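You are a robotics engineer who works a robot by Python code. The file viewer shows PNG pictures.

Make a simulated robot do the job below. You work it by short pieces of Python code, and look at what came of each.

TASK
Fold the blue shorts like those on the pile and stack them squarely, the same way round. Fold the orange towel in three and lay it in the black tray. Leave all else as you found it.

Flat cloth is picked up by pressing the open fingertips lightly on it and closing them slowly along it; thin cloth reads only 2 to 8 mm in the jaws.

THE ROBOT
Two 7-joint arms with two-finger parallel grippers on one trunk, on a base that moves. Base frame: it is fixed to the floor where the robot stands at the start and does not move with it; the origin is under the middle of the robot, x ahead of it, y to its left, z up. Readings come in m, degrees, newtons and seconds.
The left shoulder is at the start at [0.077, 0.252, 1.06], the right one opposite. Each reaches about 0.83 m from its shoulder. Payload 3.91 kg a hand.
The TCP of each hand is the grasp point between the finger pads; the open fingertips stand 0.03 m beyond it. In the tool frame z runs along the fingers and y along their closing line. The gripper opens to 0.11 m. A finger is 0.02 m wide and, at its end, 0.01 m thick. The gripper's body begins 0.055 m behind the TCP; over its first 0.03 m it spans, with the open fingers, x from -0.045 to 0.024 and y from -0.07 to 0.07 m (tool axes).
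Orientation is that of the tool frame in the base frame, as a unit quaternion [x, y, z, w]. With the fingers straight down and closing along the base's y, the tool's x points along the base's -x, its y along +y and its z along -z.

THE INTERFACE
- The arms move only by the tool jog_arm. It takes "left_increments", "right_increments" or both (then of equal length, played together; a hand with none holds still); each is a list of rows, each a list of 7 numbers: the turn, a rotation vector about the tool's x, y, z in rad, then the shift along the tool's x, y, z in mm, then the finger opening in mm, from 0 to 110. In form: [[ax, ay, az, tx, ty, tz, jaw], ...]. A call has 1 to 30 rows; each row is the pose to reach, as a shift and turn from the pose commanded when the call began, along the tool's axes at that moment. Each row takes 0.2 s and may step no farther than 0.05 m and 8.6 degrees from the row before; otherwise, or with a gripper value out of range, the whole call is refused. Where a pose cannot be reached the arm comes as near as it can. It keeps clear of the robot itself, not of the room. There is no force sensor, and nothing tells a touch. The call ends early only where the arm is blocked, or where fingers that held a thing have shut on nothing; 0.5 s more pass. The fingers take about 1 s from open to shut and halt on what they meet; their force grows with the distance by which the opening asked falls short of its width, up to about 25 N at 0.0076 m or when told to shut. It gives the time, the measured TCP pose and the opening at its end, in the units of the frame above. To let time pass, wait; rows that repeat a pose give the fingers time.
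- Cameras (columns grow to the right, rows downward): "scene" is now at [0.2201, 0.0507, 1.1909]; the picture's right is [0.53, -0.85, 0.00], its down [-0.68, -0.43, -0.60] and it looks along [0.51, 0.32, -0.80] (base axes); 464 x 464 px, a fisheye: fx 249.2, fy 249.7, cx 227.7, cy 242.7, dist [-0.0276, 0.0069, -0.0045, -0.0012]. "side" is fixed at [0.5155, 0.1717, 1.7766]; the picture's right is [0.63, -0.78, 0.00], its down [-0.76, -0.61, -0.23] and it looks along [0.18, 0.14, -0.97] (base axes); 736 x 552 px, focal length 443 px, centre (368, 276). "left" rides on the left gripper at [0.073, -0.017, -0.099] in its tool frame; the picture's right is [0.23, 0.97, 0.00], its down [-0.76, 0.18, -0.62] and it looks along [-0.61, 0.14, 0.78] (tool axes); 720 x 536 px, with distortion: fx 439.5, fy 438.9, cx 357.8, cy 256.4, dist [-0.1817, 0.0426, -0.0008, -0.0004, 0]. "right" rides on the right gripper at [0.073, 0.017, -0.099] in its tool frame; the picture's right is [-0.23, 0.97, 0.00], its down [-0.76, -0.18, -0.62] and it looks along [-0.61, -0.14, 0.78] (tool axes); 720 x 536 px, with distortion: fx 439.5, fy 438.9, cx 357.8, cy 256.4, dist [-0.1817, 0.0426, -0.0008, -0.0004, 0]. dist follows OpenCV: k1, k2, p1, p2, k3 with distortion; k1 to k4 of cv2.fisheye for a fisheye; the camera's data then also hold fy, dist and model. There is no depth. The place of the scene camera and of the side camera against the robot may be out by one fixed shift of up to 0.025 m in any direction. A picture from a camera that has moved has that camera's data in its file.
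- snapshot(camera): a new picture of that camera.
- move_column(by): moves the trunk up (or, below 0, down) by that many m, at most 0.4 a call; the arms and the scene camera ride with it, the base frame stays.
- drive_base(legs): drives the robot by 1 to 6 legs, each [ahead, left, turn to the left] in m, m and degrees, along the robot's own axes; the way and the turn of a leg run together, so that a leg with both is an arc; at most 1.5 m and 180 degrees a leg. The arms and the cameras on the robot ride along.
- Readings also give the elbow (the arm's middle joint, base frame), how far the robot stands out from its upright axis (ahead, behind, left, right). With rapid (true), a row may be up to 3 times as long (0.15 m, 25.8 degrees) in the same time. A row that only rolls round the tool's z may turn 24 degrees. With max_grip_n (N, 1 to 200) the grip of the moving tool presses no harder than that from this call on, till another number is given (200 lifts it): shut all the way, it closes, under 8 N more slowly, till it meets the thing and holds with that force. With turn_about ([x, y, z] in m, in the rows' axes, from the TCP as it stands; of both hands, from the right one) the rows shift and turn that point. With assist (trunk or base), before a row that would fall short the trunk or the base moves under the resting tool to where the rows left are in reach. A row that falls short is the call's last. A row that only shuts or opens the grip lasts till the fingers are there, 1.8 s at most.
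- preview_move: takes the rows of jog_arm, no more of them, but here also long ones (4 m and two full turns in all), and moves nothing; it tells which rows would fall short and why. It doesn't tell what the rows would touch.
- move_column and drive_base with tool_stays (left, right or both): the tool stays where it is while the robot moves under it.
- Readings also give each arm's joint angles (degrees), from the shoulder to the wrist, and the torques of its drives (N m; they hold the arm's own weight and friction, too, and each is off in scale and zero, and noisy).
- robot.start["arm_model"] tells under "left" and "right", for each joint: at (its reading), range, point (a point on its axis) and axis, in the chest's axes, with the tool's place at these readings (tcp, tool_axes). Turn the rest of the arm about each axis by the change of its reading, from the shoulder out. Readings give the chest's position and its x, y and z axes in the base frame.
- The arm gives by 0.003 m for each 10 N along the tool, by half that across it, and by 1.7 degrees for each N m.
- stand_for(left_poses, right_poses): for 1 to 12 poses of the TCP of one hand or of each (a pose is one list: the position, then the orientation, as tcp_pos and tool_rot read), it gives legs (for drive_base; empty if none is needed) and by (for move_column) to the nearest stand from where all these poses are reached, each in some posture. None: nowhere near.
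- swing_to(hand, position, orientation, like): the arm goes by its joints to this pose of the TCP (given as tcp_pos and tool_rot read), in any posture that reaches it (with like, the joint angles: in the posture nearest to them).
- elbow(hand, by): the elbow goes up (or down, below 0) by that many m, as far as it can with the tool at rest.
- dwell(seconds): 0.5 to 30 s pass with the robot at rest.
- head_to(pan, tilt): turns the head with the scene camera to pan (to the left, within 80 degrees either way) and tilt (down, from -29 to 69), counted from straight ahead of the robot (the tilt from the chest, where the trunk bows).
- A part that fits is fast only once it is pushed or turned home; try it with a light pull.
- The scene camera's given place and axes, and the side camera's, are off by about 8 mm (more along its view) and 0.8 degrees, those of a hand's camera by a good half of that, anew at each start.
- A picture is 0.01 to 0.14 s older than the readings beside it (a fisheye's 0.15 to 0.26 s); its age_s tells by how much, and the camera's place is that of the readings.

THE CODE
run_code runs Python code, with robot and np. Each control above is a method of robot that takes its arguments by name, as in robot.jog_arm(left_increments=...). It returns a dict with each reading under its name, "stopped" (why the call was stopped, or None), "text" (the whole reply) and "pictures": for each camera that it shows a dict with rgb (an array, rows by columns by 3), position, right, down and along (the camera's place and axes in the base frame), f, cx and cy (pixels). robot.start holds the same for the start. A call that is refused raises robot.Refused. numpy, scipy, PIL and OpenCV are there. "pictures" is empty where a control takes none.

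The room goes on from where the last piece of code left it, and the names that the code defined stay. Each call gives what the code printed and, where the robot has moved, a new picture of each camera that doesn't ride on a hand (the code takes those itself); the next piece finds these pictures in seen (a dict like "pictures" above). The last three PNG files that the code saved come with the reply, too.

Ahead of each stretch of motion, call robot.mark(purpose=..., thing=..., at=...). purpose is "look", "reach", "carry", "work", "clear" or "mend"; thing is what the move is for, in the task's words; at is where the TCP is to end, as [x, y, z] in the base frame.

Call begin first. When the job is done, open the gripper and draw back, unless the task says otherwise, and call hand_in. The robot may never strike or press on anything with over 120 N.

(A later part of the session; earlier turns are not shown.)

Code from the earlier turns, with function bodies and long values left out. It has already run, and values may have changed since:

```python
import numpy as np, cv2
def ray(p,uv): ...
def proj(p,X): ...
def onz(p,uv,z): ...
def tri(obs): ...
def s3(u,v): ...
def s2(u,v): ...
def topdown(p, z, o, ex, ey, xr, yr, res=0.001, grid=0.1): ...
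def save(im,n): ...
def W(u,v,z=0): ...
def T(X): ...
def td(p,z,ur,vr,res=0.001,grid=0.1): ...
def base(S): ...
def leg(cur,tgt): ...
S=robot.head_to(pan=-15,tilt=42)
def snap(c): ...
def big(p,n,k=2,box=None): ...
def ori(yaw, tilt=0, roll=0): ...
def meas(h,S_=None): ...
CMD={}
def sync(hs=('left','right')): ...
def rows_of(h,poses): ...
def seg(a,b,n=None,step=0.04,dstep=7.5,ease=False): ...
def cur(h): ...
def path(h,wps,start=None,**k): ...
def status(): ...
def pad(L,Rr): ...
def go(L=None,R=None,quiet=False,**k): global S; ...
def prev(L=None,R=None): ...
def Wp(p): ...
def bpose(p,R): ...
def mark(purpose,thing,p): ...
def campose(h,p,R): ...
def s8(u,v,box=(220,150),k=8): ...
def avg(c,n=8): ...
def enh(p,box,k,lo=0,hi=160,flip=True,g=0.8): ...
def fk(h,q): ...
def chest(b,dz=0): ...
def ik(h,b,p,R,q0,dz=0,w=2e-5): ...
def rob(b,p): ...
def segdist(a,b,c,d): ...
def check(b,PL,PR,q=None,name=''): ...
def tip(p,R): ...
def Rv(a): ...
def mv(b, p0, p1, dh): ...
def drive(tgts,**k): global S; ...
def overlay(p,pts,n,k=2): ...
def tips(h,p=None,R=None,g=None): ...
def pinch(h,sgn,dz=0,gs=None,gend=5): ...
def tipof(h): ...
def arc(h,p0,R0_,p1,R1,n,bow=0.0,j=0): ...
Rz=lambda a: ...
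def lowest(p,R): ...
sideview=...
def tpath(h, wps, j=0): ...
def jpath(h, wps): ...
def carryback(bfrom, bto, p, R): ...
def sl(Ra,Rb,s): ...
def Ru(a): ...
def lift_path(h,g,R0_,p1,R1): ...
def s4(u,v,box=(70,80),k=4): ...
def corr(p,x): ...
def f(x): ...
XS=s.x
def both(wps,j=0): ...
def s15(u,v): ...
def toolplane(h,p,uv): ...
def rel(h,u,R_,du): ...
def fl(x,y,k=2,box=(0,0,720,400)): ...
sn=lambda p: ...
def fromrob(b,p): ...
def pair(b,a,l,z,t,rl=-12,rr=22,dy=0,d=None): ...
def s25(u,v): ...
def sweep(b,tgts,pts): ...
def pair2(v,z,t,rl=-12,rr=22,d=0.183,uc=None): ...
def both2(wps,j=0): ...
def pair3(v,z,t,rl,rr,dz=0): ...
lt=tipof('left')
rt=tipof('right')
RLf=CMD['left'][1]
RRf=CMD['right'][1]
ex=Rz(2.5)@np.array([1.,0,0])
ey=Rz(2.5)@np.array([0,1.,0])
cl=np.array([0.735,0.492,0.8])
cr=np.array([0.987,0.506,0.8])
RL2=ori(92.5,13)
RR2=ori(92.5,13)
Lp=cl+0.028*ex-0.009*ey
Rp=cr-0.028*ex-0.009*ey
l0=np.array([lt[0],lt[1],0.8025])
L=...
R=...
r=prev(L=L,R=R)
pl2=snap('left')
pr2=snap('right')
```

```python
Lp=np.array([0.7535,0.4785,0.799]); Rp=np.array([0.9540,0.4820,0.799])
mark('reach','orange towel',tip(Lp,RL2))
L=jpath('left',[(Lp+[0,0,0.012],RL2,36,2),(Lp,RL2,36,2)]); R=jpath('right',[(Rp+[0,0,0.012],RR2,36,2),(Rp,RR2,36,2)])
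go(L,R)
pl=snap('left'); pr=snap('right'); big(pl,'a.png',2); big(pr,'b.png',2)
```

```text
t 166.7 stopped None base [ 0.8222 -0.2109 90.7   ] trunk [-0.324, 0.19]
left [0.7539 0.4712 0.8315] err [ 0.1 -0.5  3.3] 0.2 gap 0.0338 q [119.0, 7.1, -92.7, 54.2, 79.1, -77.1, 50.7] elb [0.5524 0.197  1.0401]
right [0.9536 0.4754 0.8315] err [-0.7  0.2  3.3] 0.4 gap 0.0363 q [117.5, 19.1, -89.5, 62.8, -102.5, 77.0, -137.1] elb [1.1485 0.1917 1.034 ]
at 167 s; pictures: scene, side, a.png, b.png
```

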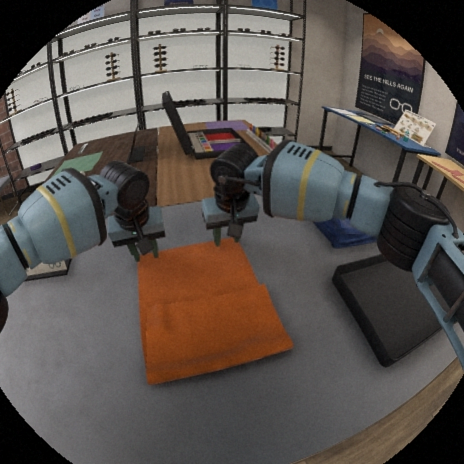

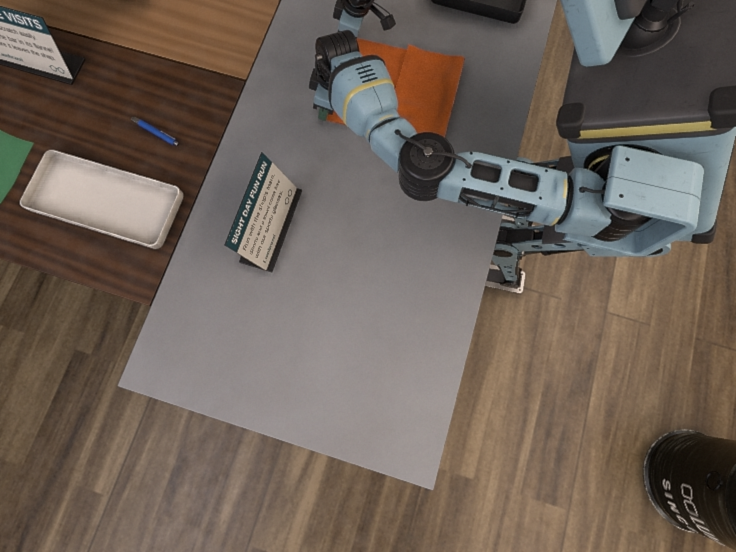

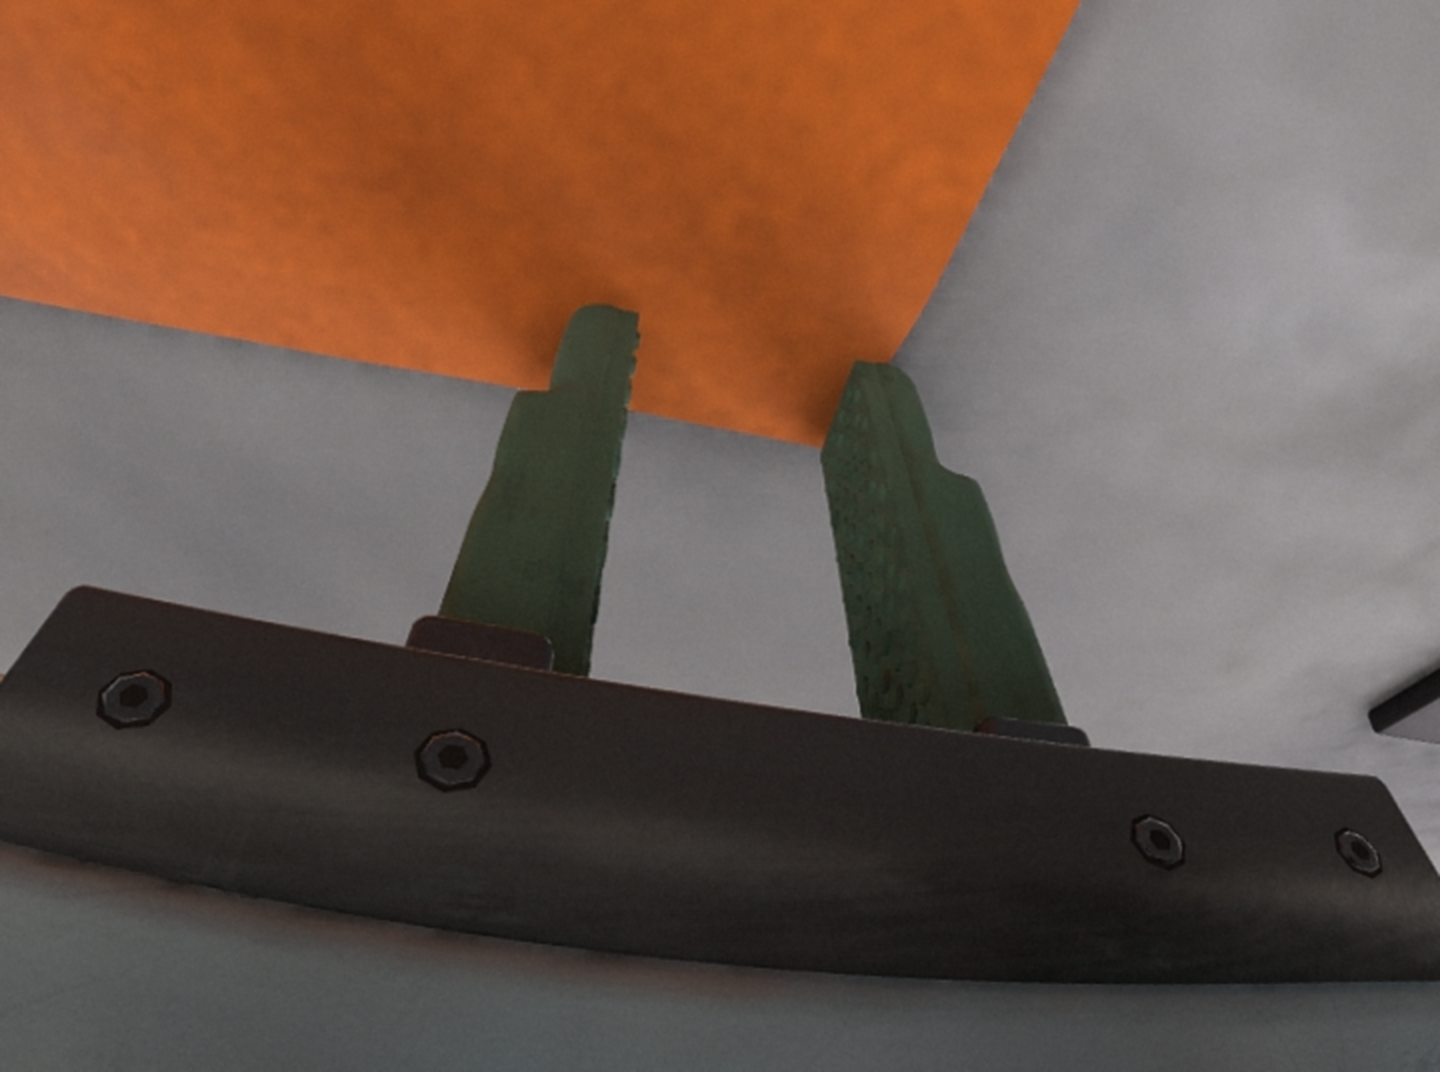

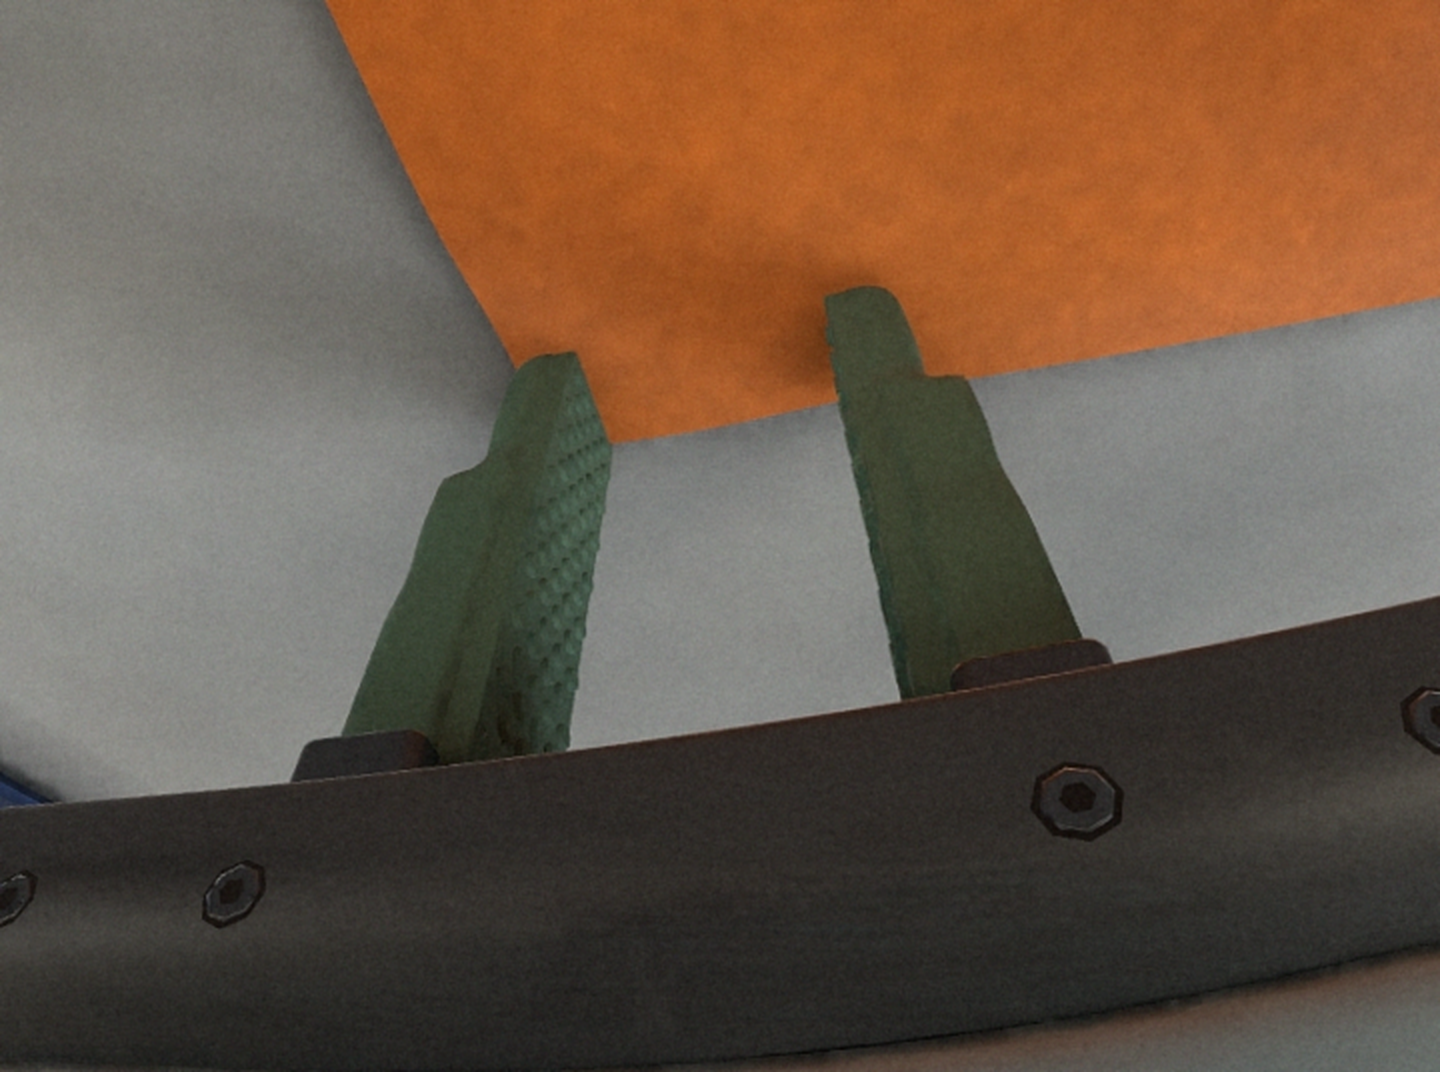

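```python
go(pinch('left',-1,dz=0.001),pinch('right',+1,dz=0.001))
pl=snap('left'); pr=snap('right'); big(pl,'a.png',1.5); big(pr,'b.png',1.5)
print(tipof('left'),tipof('right'))
```

```text
t 168.0 stopped None base [ 0.8222 -0.2109 90.7   ] trunk [-0.324, 0.19]
left [0.7689 0.472  0.8321] err [-0.4 -0.5  2.9] 0.3 gap 0.0 q [118.9, 4.5, -92.4, 51.7, 78.7, -77.3, 51.0] elb [0.5676 0.1972 1.0399]
right [0.9389 0.475  0.8317] err [0.1 0.4 2.5] 0.2 gap 0.0045 q [117.6, 17.1, -89.5, 61.6, -102.5, 77.3, -136.3] elb [1.1377 0.1947 1.0339]
[0.769  0.4792 0.8   ] [0.9385 0.4813 0.8   ]
at 168 s; pictures: scene, side, a.png, b.png
```

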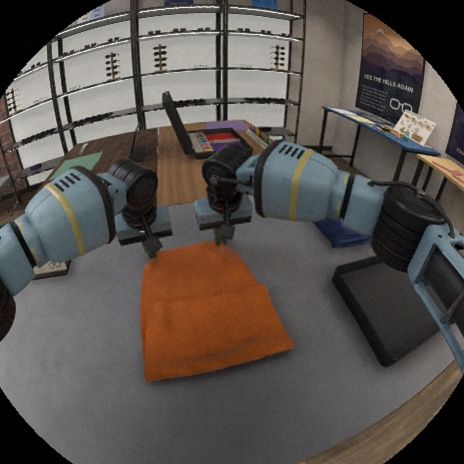

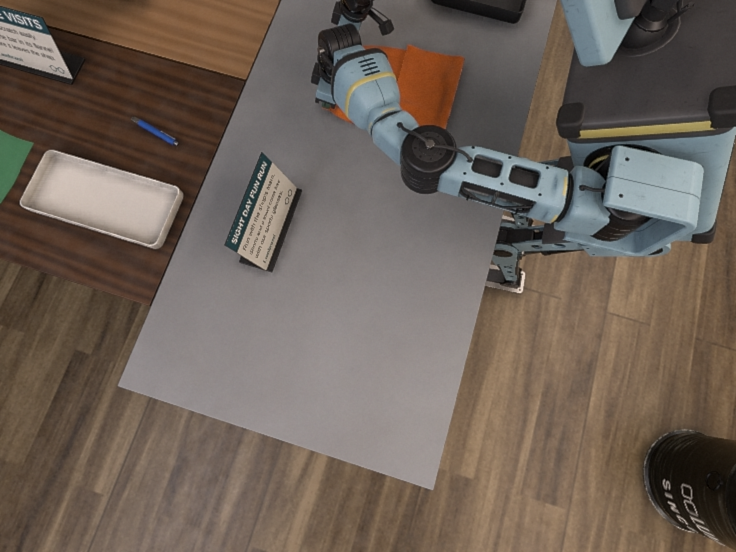

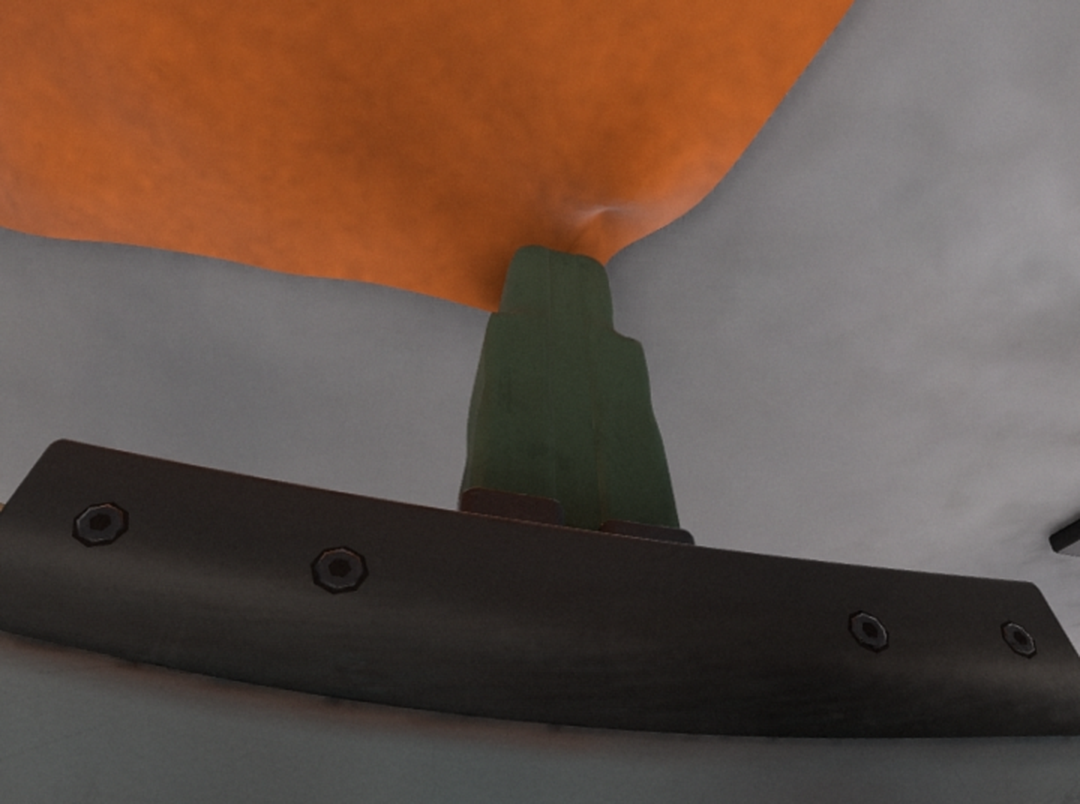

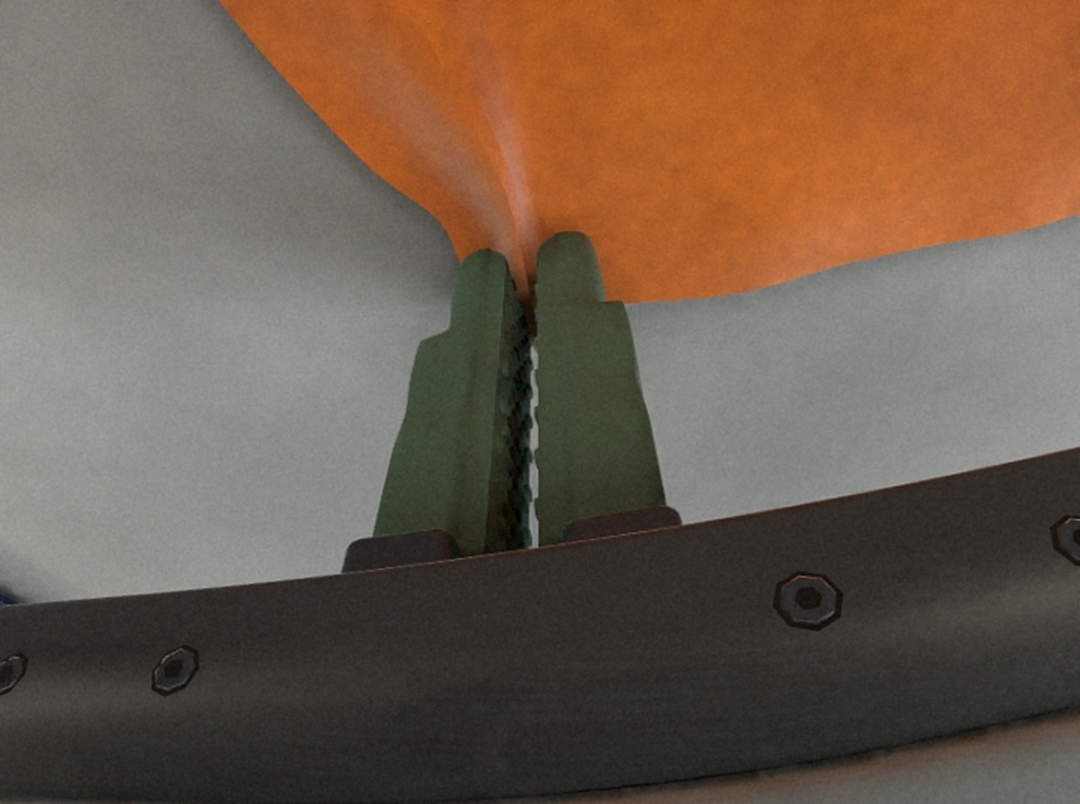

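```python
pa=avg('left',4)
big(pa,'a.png',5,(280,90,500,260))
sc=avg('scene',4); big(sc,'b.png',6,(110,200,290,330))
print(S['left_finger_gap'], robot.snapshot(camera='left').get('left_finger_gap'))
```

```text
0.0 None
at 168 s; pictures: a.png, b.png
```

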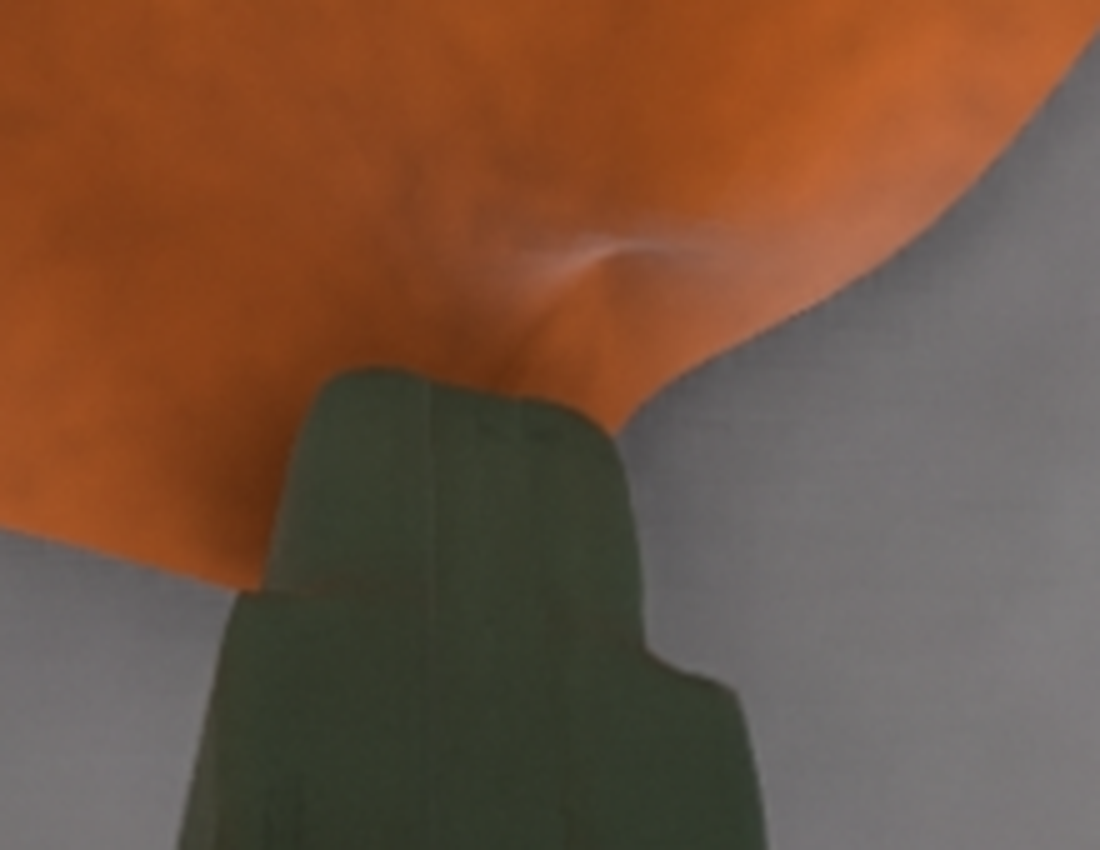

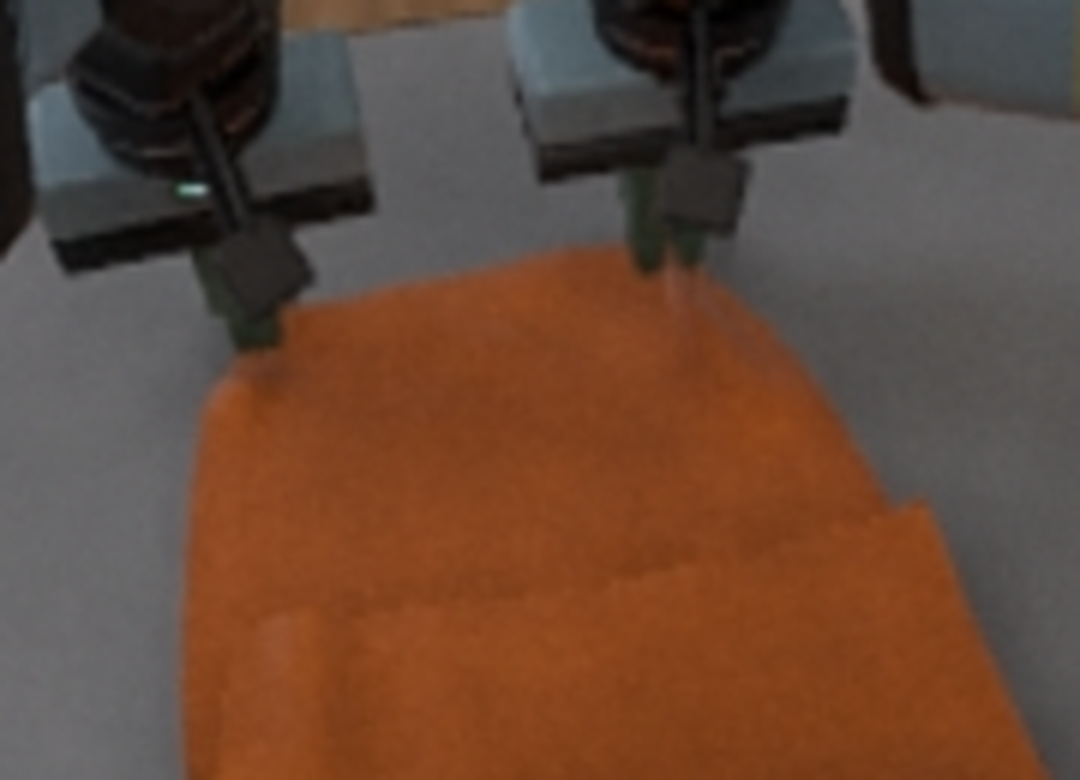

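```python
mark('mend','orange towel',tip(Lp,RL2))
p,R_,_=cur('left'); rows=[]
for g in [12,18,24,30,36,40]:
    rows.append((p+R_[:,1]*(g-5)/2000+[0,0,0.0008],R_,float(g)))
rows.append(rows[-1])
rows.append((rows[-1][0]+[0,0,0.012],R_,40.))
go(rows,None)
pl=avg('left',2); big(pl,'a.png',2)
```

```text
t 170.0 stopped None base [ 0.8222 -0.2109 90.7   ] trunk [-0.324, 0.19]
left [0.7518 0.4706 0.842 ] err [-0.  -1.1 -0. ] 0.3 gap 0.0398 q [119.6, 7.7, -91.6, 55.3, 78.6, -78.5, 51.2] elb [0.5495 0.1974 1.044 ]
right [0.9388 0.4751 0.8316] err [-0.   0.6  2.4] 0.2 gap 0.0045 q [117.6, 17.0, -89.5, 61.6, -102.5, 77.4, -136.3] elb [1.1364 0.194  1.0338]
at 170 s; pictures: scene, side, a.png
```

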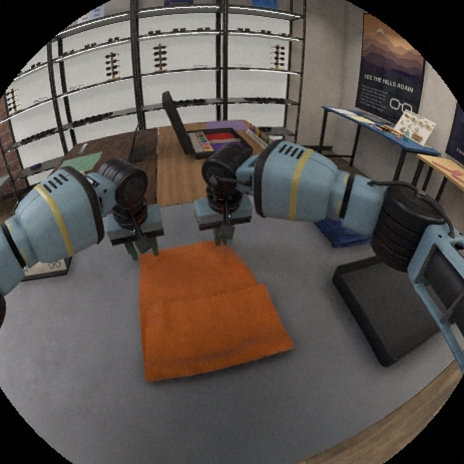

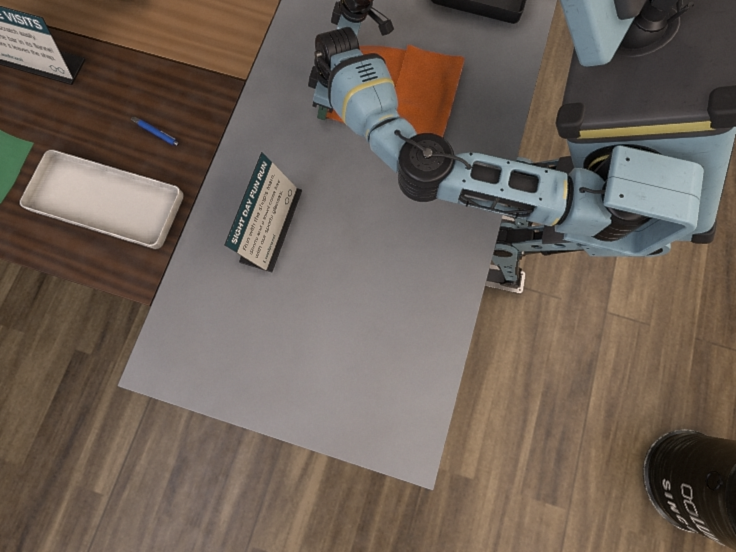

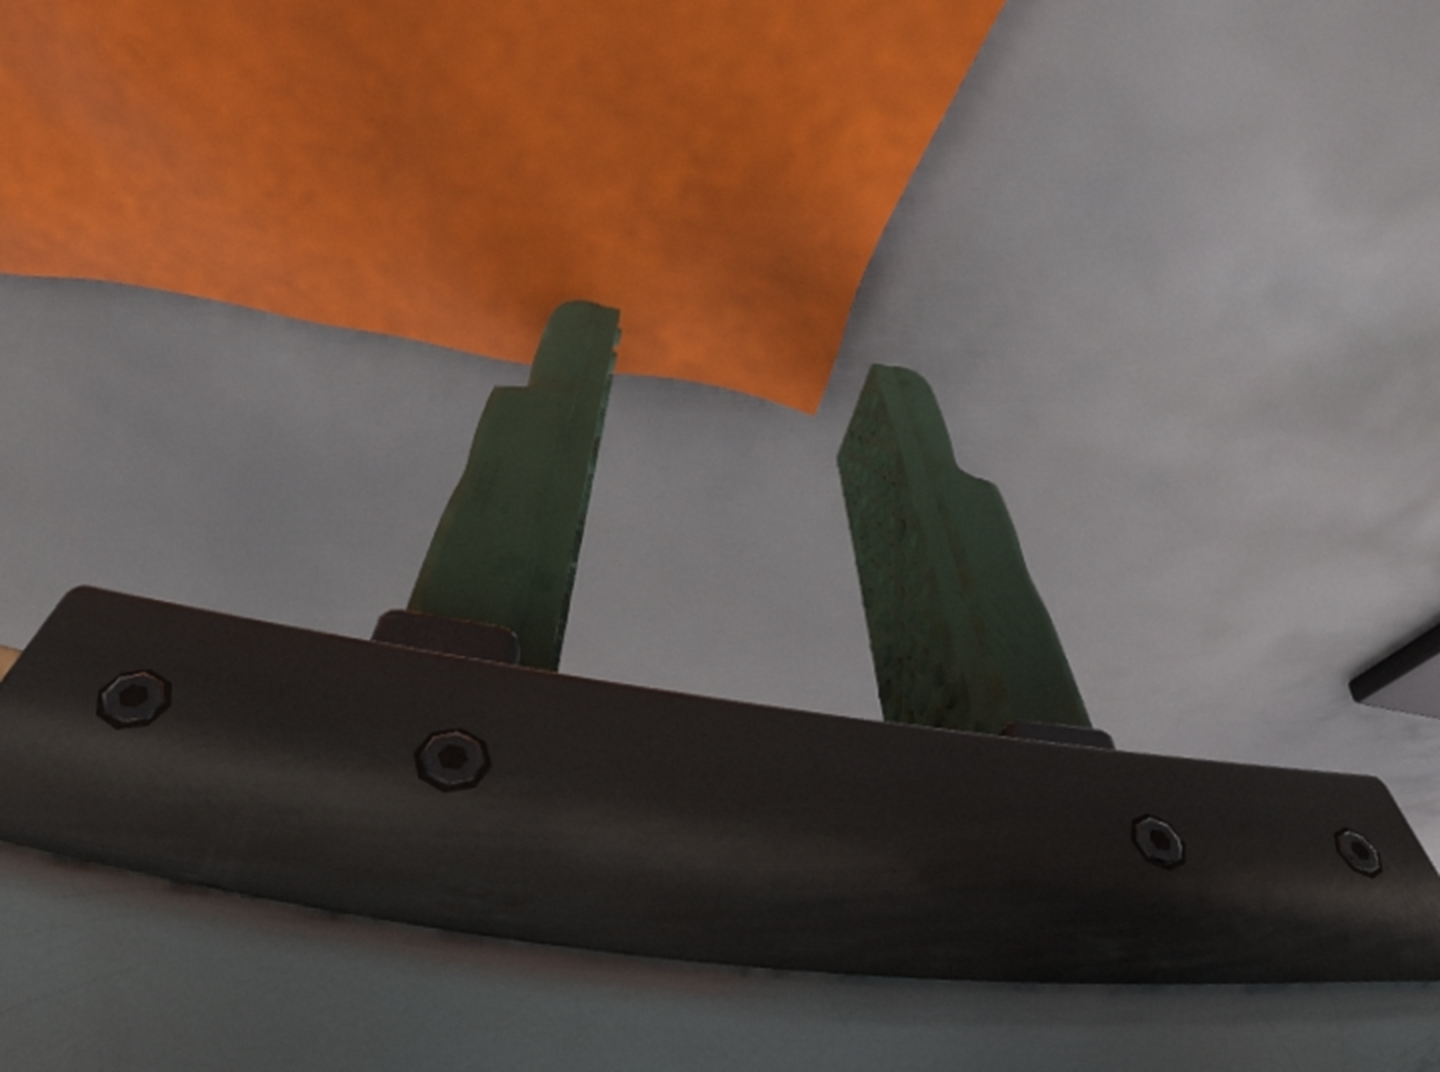

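```python
cL=T(onz(pl,s2(817,414),0.801))[0]; print(cL, T(onz(pl,s2(1005,0),0.801)), T(onz(pl,s2(300,320),0.801)))
Lp2=np.array([cL[0]+0.010+0.022,cL[1]-0.014,0.8])
overlay(pl,tips('left',tip(Lp2,RL2),RL2,0.044),'a.png'); print(Lp2)
```

```text
[0.7286 0.4888 0.801 ] [[0.7317 0.4083 0.801 ]] [[0.8268 0.4947 0.801 ]]
[0.7606 0.4748 0.8   ]
at 170 s; pictures: a.png
```

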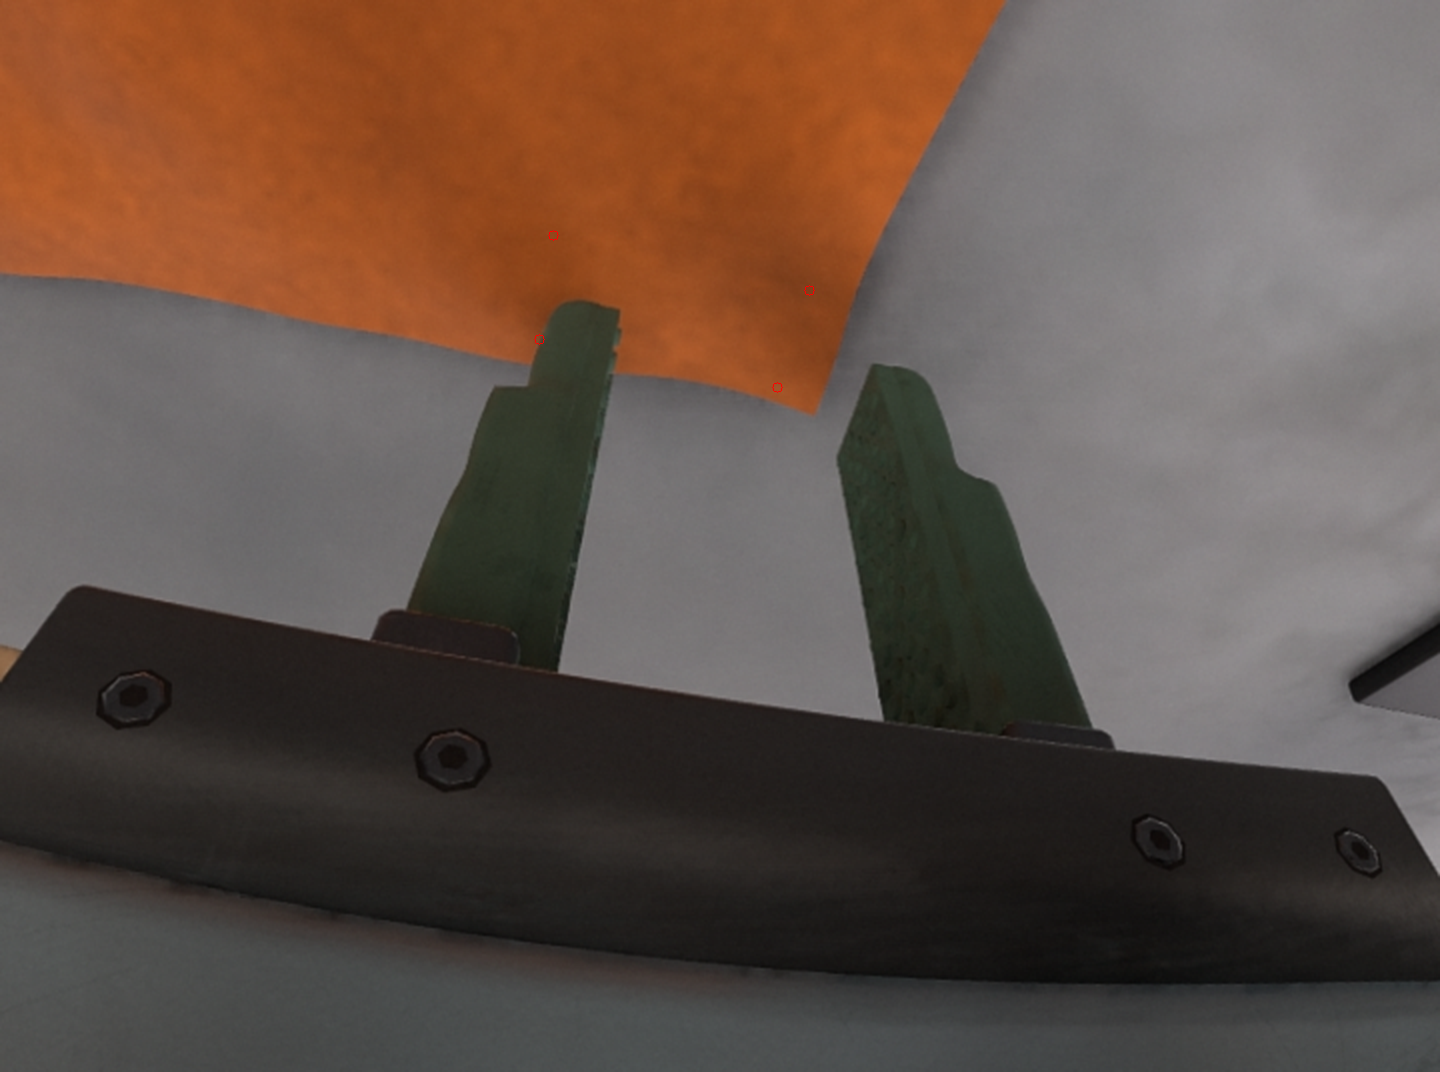

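```python
Lp2=np.array([0.7615,0.4775,0.7995])
mark('mend','orange towel',tip(Lp2,RL2))
go(jpath('left',[(Lp2+[0,0,0.008],RL2,46,2),(Lp2,RL2,46,2)]),None)
go(pinch('left',-1,dz=0.0005,gs=[41,36,31,26,21,16,12,0,0,0]),None)
pl=avg('left',2); big(pl,'a.png',1.5)
print(tipof('left'),tipof('right'))
```

```text
t 171.1 stopped None base [ 0.8222 -0.2109 90.7   ] trunk [-0.324, 0.19]
left [0.7623 0.47   0.8318] err [ 0.5 -0.8  3.1] 0.4 gap 0.0458 q [118.5, 6.0, -91.6, 53.8, 77.7, -77.7, 51.6] elb [0.5587 0.1967 1.0381]
right [0.9387 0.475  0.8317] err [-0.1  0.5  2.5] 0.2 gap 0.0045 q [117.6, 17.0, -89.5, 61.6, -102.5, 77.3, -136.3] elb [1.1364 0.194  1.0338]
t 173.3 stopped None base [ 0.8222 -0.2109 90.7   ] trunk [-0.324, 0.19]
left [0.7822 0.4712 0.8319] err [-0.1 -0.4  2.7] 0.2 gap 0.0045 q [118.3, 2.3, -91.0, 49.3, 77.7, -77.9, 50.3] elb [0.5813 0.1966 1.037 ]
right [0.9387 0.475  0.8317] err [-0.1  0.5  2.5] 0.4 gap 0.0045 q [117.6, 17.0, -89.5, 61.6, -102.5, 77.3, -136.3] elb [1.1364 0.194  1.0338]
[0.782  0.4784 0.8   ] [0.9385 0.4813 0.8   ]
at 173 s; pictures: scene, side, a.png
```

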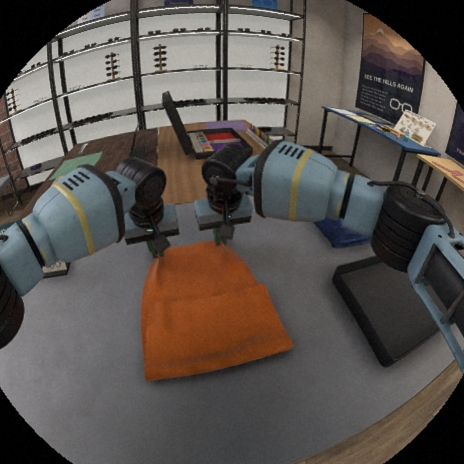

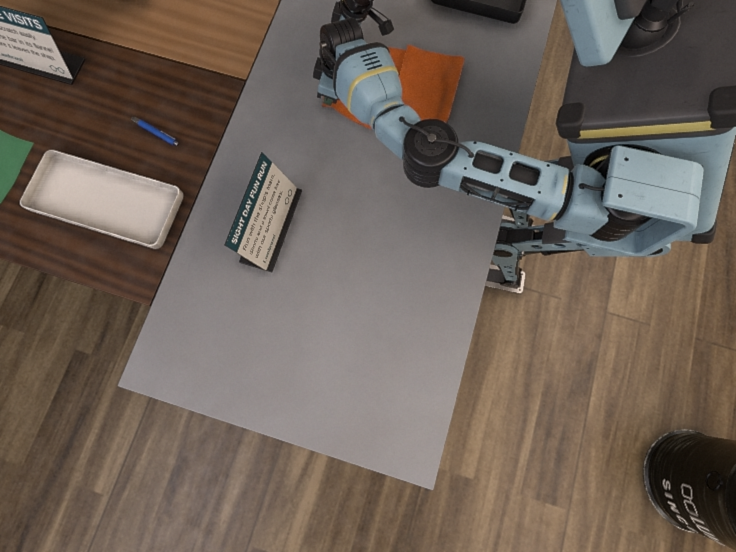

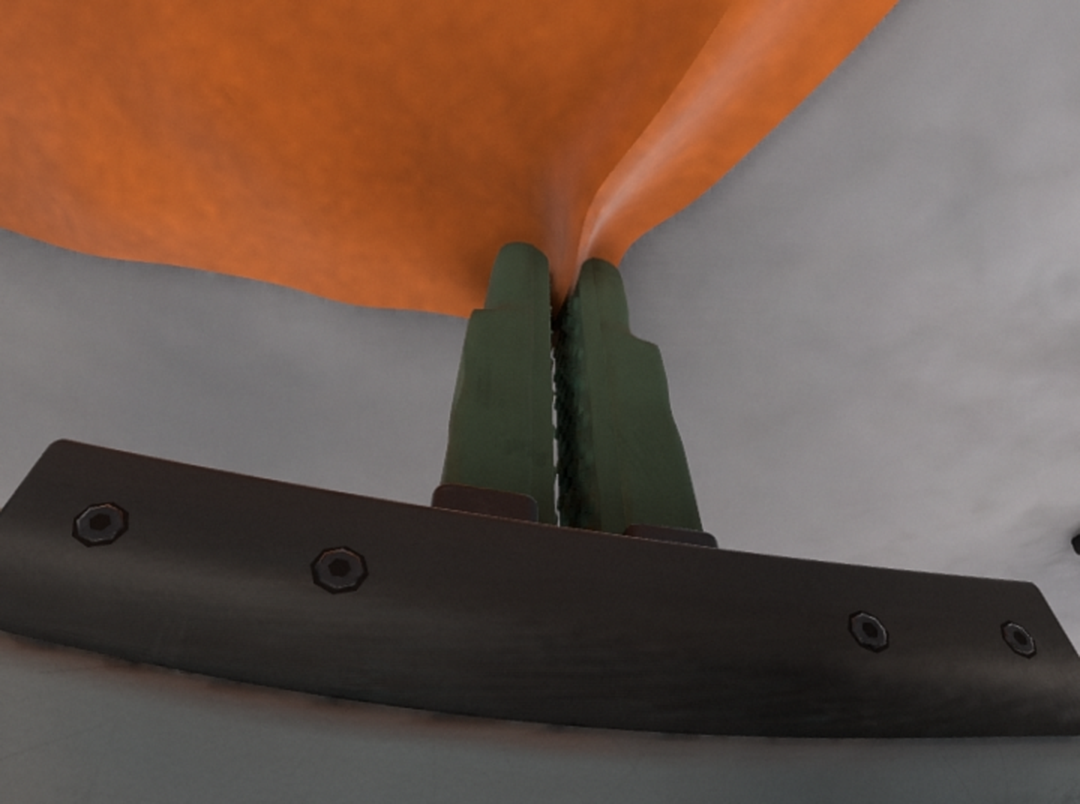

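```python
L0=tipof('left').copy(); R0p=tipof('right').copy()
def foldpath(prof):
    L=[];R=[]
    for d,z,t in prof:
        Rr=ori(92.5,t)
        L.append((tip(np.r_[(L0-ey*d)[:2],z],Rr),Rr,0)); R.append((tip(np.r_[(R0p-ey*d)[:2],z],Rr),Rr,0))
    return L,R
prof=[(0.002,0.810,13),(0.012,0.830,14),(0.030,0.855,16),(0.055,0.880,19),(0.085,0.900,22),(0.115,0.912,25),(0.145,0.914,28),(0.175,0.906,31),(0.200,0.892,34),(0.222,0.875,37),(0.242,0.857,40),(0.258,0.840,42),(0.270,0.826,44),(0.278,0.816,45)]
L,R=foldpath(prof); r=prev(L,R)
print(lowest(L[-1][0],L[-1][1]))
q=check(base(S),L[-1][:2],R[-1][:2])
sc=avg('scene',4)
save(td(corr(sc,XS),0.805,(0.68,1.08),(0.12,0.55),0.0005,0.05),'a.png')
```

```text
right hand would fall short: row 12, 13, 14 (row 12: joint 4 at its end (1 is at the shoulder); short by 0.017 m and 1.0 degrees; the last pose is in reach with the trunk moved by 0.05 m; with assist the robot looks for a place from which the rows are in reach)
[[0.7655 0.0543 0.8337]
 [0.8354 0.0574 0.8337]]
 left err 0.000 [ 112.   11. -102.  133.   35. -112.  119.] sw 0.310 wrist [0.26 0.02 0.97] elb [0.4  0.29 1.  ]
 right err 0.036 [ 101.   34.  -93.  141. -153.  108.  -82.] sw 0.271 wrist [ 0.29 -0.11  0.97] elb [ 0.35 -0.41  0.95]
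   arms apart 0.127
at 173 s; pictures: scene, side, a.png
```

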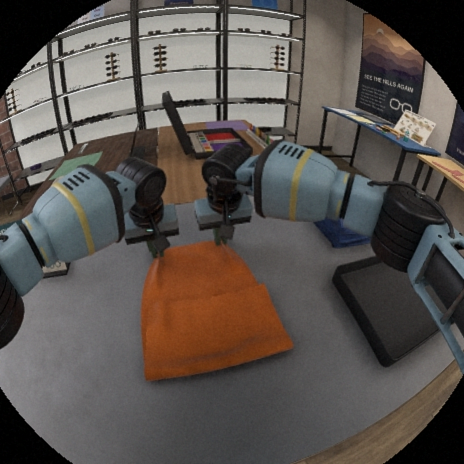

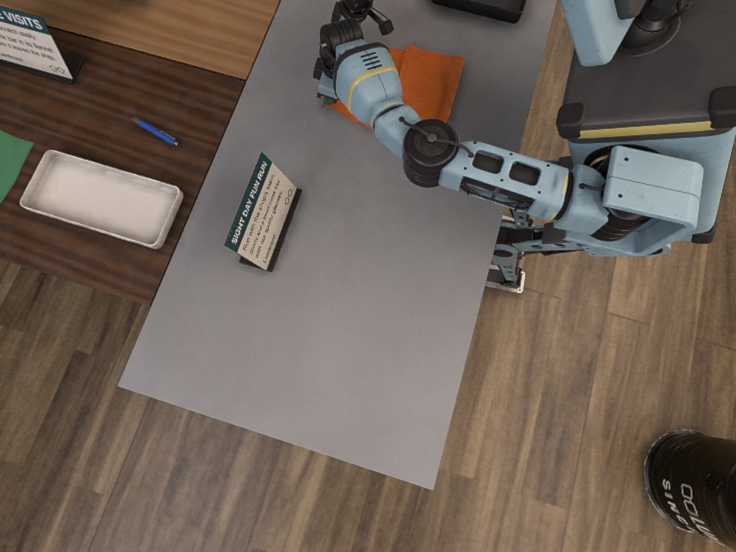

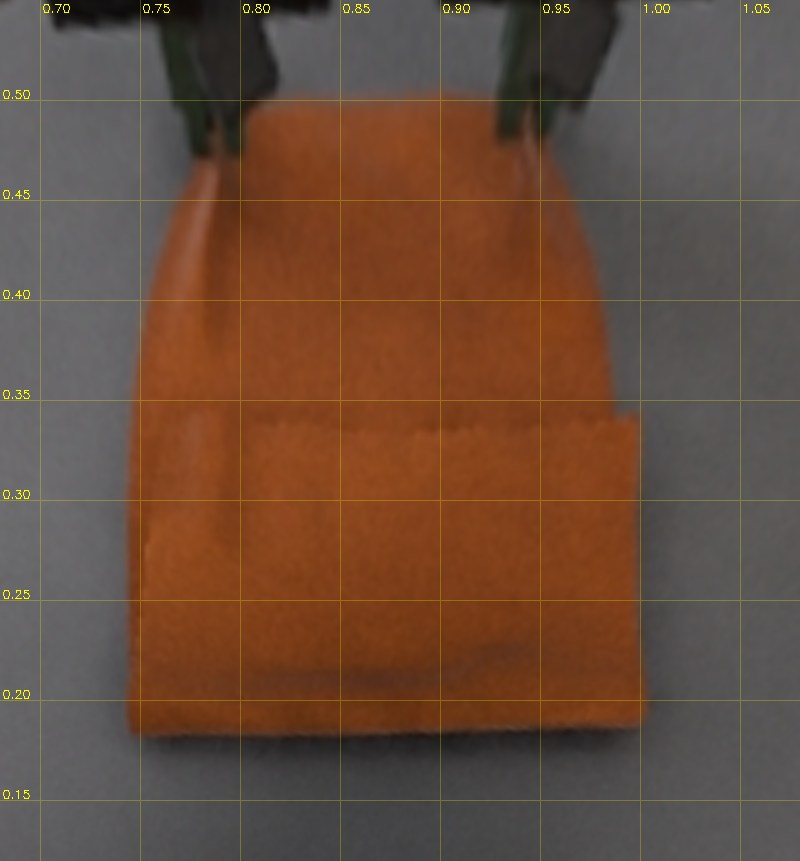

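```python
for vb in(-0.33,-0.36):
    b=np.array([0.829,vb,90.7])
    L,R=foldpath([(0.275,0.816,45)])
    q=check(b,L[-1][:2],R[-1][:2],name='fold end')
    for tl in(45,30,15):
        Rg=Rz(2)@Ru(tl)@ori(0,0)
        q2=check(b,(tip([0.785,0.195,0.81],Rg),Rg),(tip([0.955,0.20,0.81],Rg),Rg),dict(q),name='grasp %d'%tl)
print(np.round(Ru(45)@ori(0,0),2))
for h in('left','right'): print([j['range'] for j in robot.start['arm_model'][h]['joints']] if 'joints' in robot.start['arm_model'][h] else robot.start['arm_model'][h].keys())
```

```text
fold end left err 0.000 [111.  18. -95. 116.  32. -95.  99.] sw 0.390 wrist [0.38 0.02 0.97] elb [0.4  0.33 0.99]
fold end right err 0.000 [ 105.   40.  -89.  128. -151.   87.  -93.] sw 0.337 wrist [ 0.38 -0.13  0.97] elb [ 0.34 -0.44  0.98]
   arms apart 0.157
grasp 45 left err 0.000 [ 133.   14. -117.  119.   43.  -81.   29.] sw 0.379 wrist [0.37 0.03 0.97] elb [0.4  0.31 1.1 ]
grasp 45 right err 0.000 [  82.   36.  -65.  129. -161.   95.  -20.] sw 0.331 wrist [ 0.37 -0.14  0.97] elb [ 0.3  -0.42  0.88]
   arms apart 0.170
grasp 30 left err 0.000 [ 126.   19. -104.  112.   58.  -81.   10.] sw 0.408 wrist [0.42 0.04 1.  ] elb [0.4  0.33 1.07]
grasp 30 right err 0.000 [  87.   33.  -60.  122. -142.  101.  -23.] sw 0.366 wrist [ 0.42 -0.13  1.  ] elb [ 0.32 -0.41  0.9 ]
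   arms apart 0.170
grasp 15 left err 0.000 [118.  19. -91. 102.  70. -87.  -6.] sw 0.450 wrist [0.47 0.04 1.02] elb [0.4  0.34 1.03]
grasp 15 right err 0.000 [  95.   32.  -63.  111. -123.  103.  -25.] sw 0.413 wrist [ 0.47 -0.13  1.02] elb [ 0.35 -0.4   0.93]
   arms apart 0.170
fold end left err 0.000 [112.  18. -95. 111.  33. -91.  96.] sw 0.414 wrist [0.41 0.02 0.97] elb [0.4  0.33 1.  ]
fold end right err 0.000 [ 106.   39.  -88.  122. -150.   83.  -96.] sw 0.364 wrist [ 0.41 -0.13  0.97] elb [ 0.34 -0.43  0.98]
   arms apart 0.157
grasp 45 left err 0.000 [ 132.   14. -117.  113.   43.  -77.   25.] sw 0.403 wrist [0.4  0.03 0.97] elb [0.4  0.31 1.1 ]
grasp 45 right err 0.000 [  81.   34.  -61.  123. -161.   93.  -25.] sw 0.358 wrist [ 0.4  -0.14  0.97] elb [ 0.3  -0.41  0.88]
   arms apart 0.170
grasp 30 left err 0.000 [ 126.   18. -104.  106.   59.  -78.    6.] sw 0.434 wrist [0.45 0.03 1.  ] elb [0.4  0.33 1.07]
grasp 30 right err 0.000 [  89.   33.  -61.  115. -141.   97.  -26.] sw 0.394 wrist [ 0.45 -0.14  1.  ] elb [ 0.33 -0.41  0.91]
   arms apart 0.170
grasp 15 left err 0.000 [118.  18. -90.  95.  71. -86. -11.] sw 0.477 wrist [0.5  0.04 1.02] elb [0.4  0.33 1.03]
grasp 15 right err 0.000 [  97.   30.  -63.  104. -123.  100.  -29.] sw 0.442 wrist [ 0.5  -0.13  1.02] elb [ 0.35 -0.39  0.94]
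   arms apart 0.170
[[-1.    0.    0.  ]
 [ 0.    0.71  0.71]
 [ 0.    0.71 -0.71]]
dict_keys(['at', 'range', 'point', 'axis', 'slides', 'tcp', 'tool_axes'])
dict_keys(['at', 'range', 'point', 'axis', 'slides', 'tcp', 'tool_axes'])
at 173 s; pictures: none, as the robot has not moved
```

```python
mark('work','orange towel',tip(np.r_[(L0-ey*0.275)[:2],0.815],ori(92.5,45)))
prof=[(0.002,0.810,13),(0.010,0.828,15),(0.022,0.848,18),(0.036,0.868,22),(0.050,0.884,26),(0.060,0.892,29)]
L,R=foldpath(prof); r=prev(L,R)
if 'every row' in r['text'] and go(L,R) and min(S['left_finger_gap'],S['right_finger_gap'])>0.002:
    b=base(S); drive([[b[0]+0.0061,b[1]-0.14,b[2]]])
    print(tipof('left'),tipof('right'))
    pl=snap('left'); pr=snap('right'); big(pl,'a.png',1.5); big(pr,'b.png',1.5)
    sideview('c.png',0.805,(0.65,1.15),(0.05,0.55),0.0006)
```

```text
every row is in reach
t 174.9 stopped None base [ 0.8222 -0.2109 90.7   ] trunk [-0.324, 0.19]
left [0.7855 0.4033 0.9186] err [ 0.3 -0.6  0.4] 0.2 gap 0.0043 q [128.4, 15.4, -94.4, 88.7, 67.7, -80.3, 78.1] elb [0.5055 0.1901 1.096 ]
right [0.9415 0.4072 0.919 ] err [-0.2  0.4  0.8] 0.2 gap 0.0045 q [124.7, 31.5, -89.4, 98.0, -114.0, 79.4, -113.2] elb [1.2167 0.1682 1.0761]
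t 176.6 stopped None base [ 0.8257 -0.3527 90.6   ] trunk [-0.325, 0.189]
left [0.791  0.2624 0.9187] err [0. 0. 0.] 0.0 gap 0.0043 q [128.4, 15.4, -94.4, 88.7, 67.6, -80.3, 78.0] elb [0.5103 0.0494 1.0949]
right [0.9471 0.2658 0.9189] err [0. 0. 0.] 0.0 gap 0.0045 q [124.6, 31.5, -89.4, 98.1, -114.2, 79.3, -113.1] elb [1.2224 0.0269 1.0752]
[0.7905 0.277  0.8925] [0.9464 0.2804 0.8927]
at 177 s; pictures: scene, side, a.png, b.png, c.png
```

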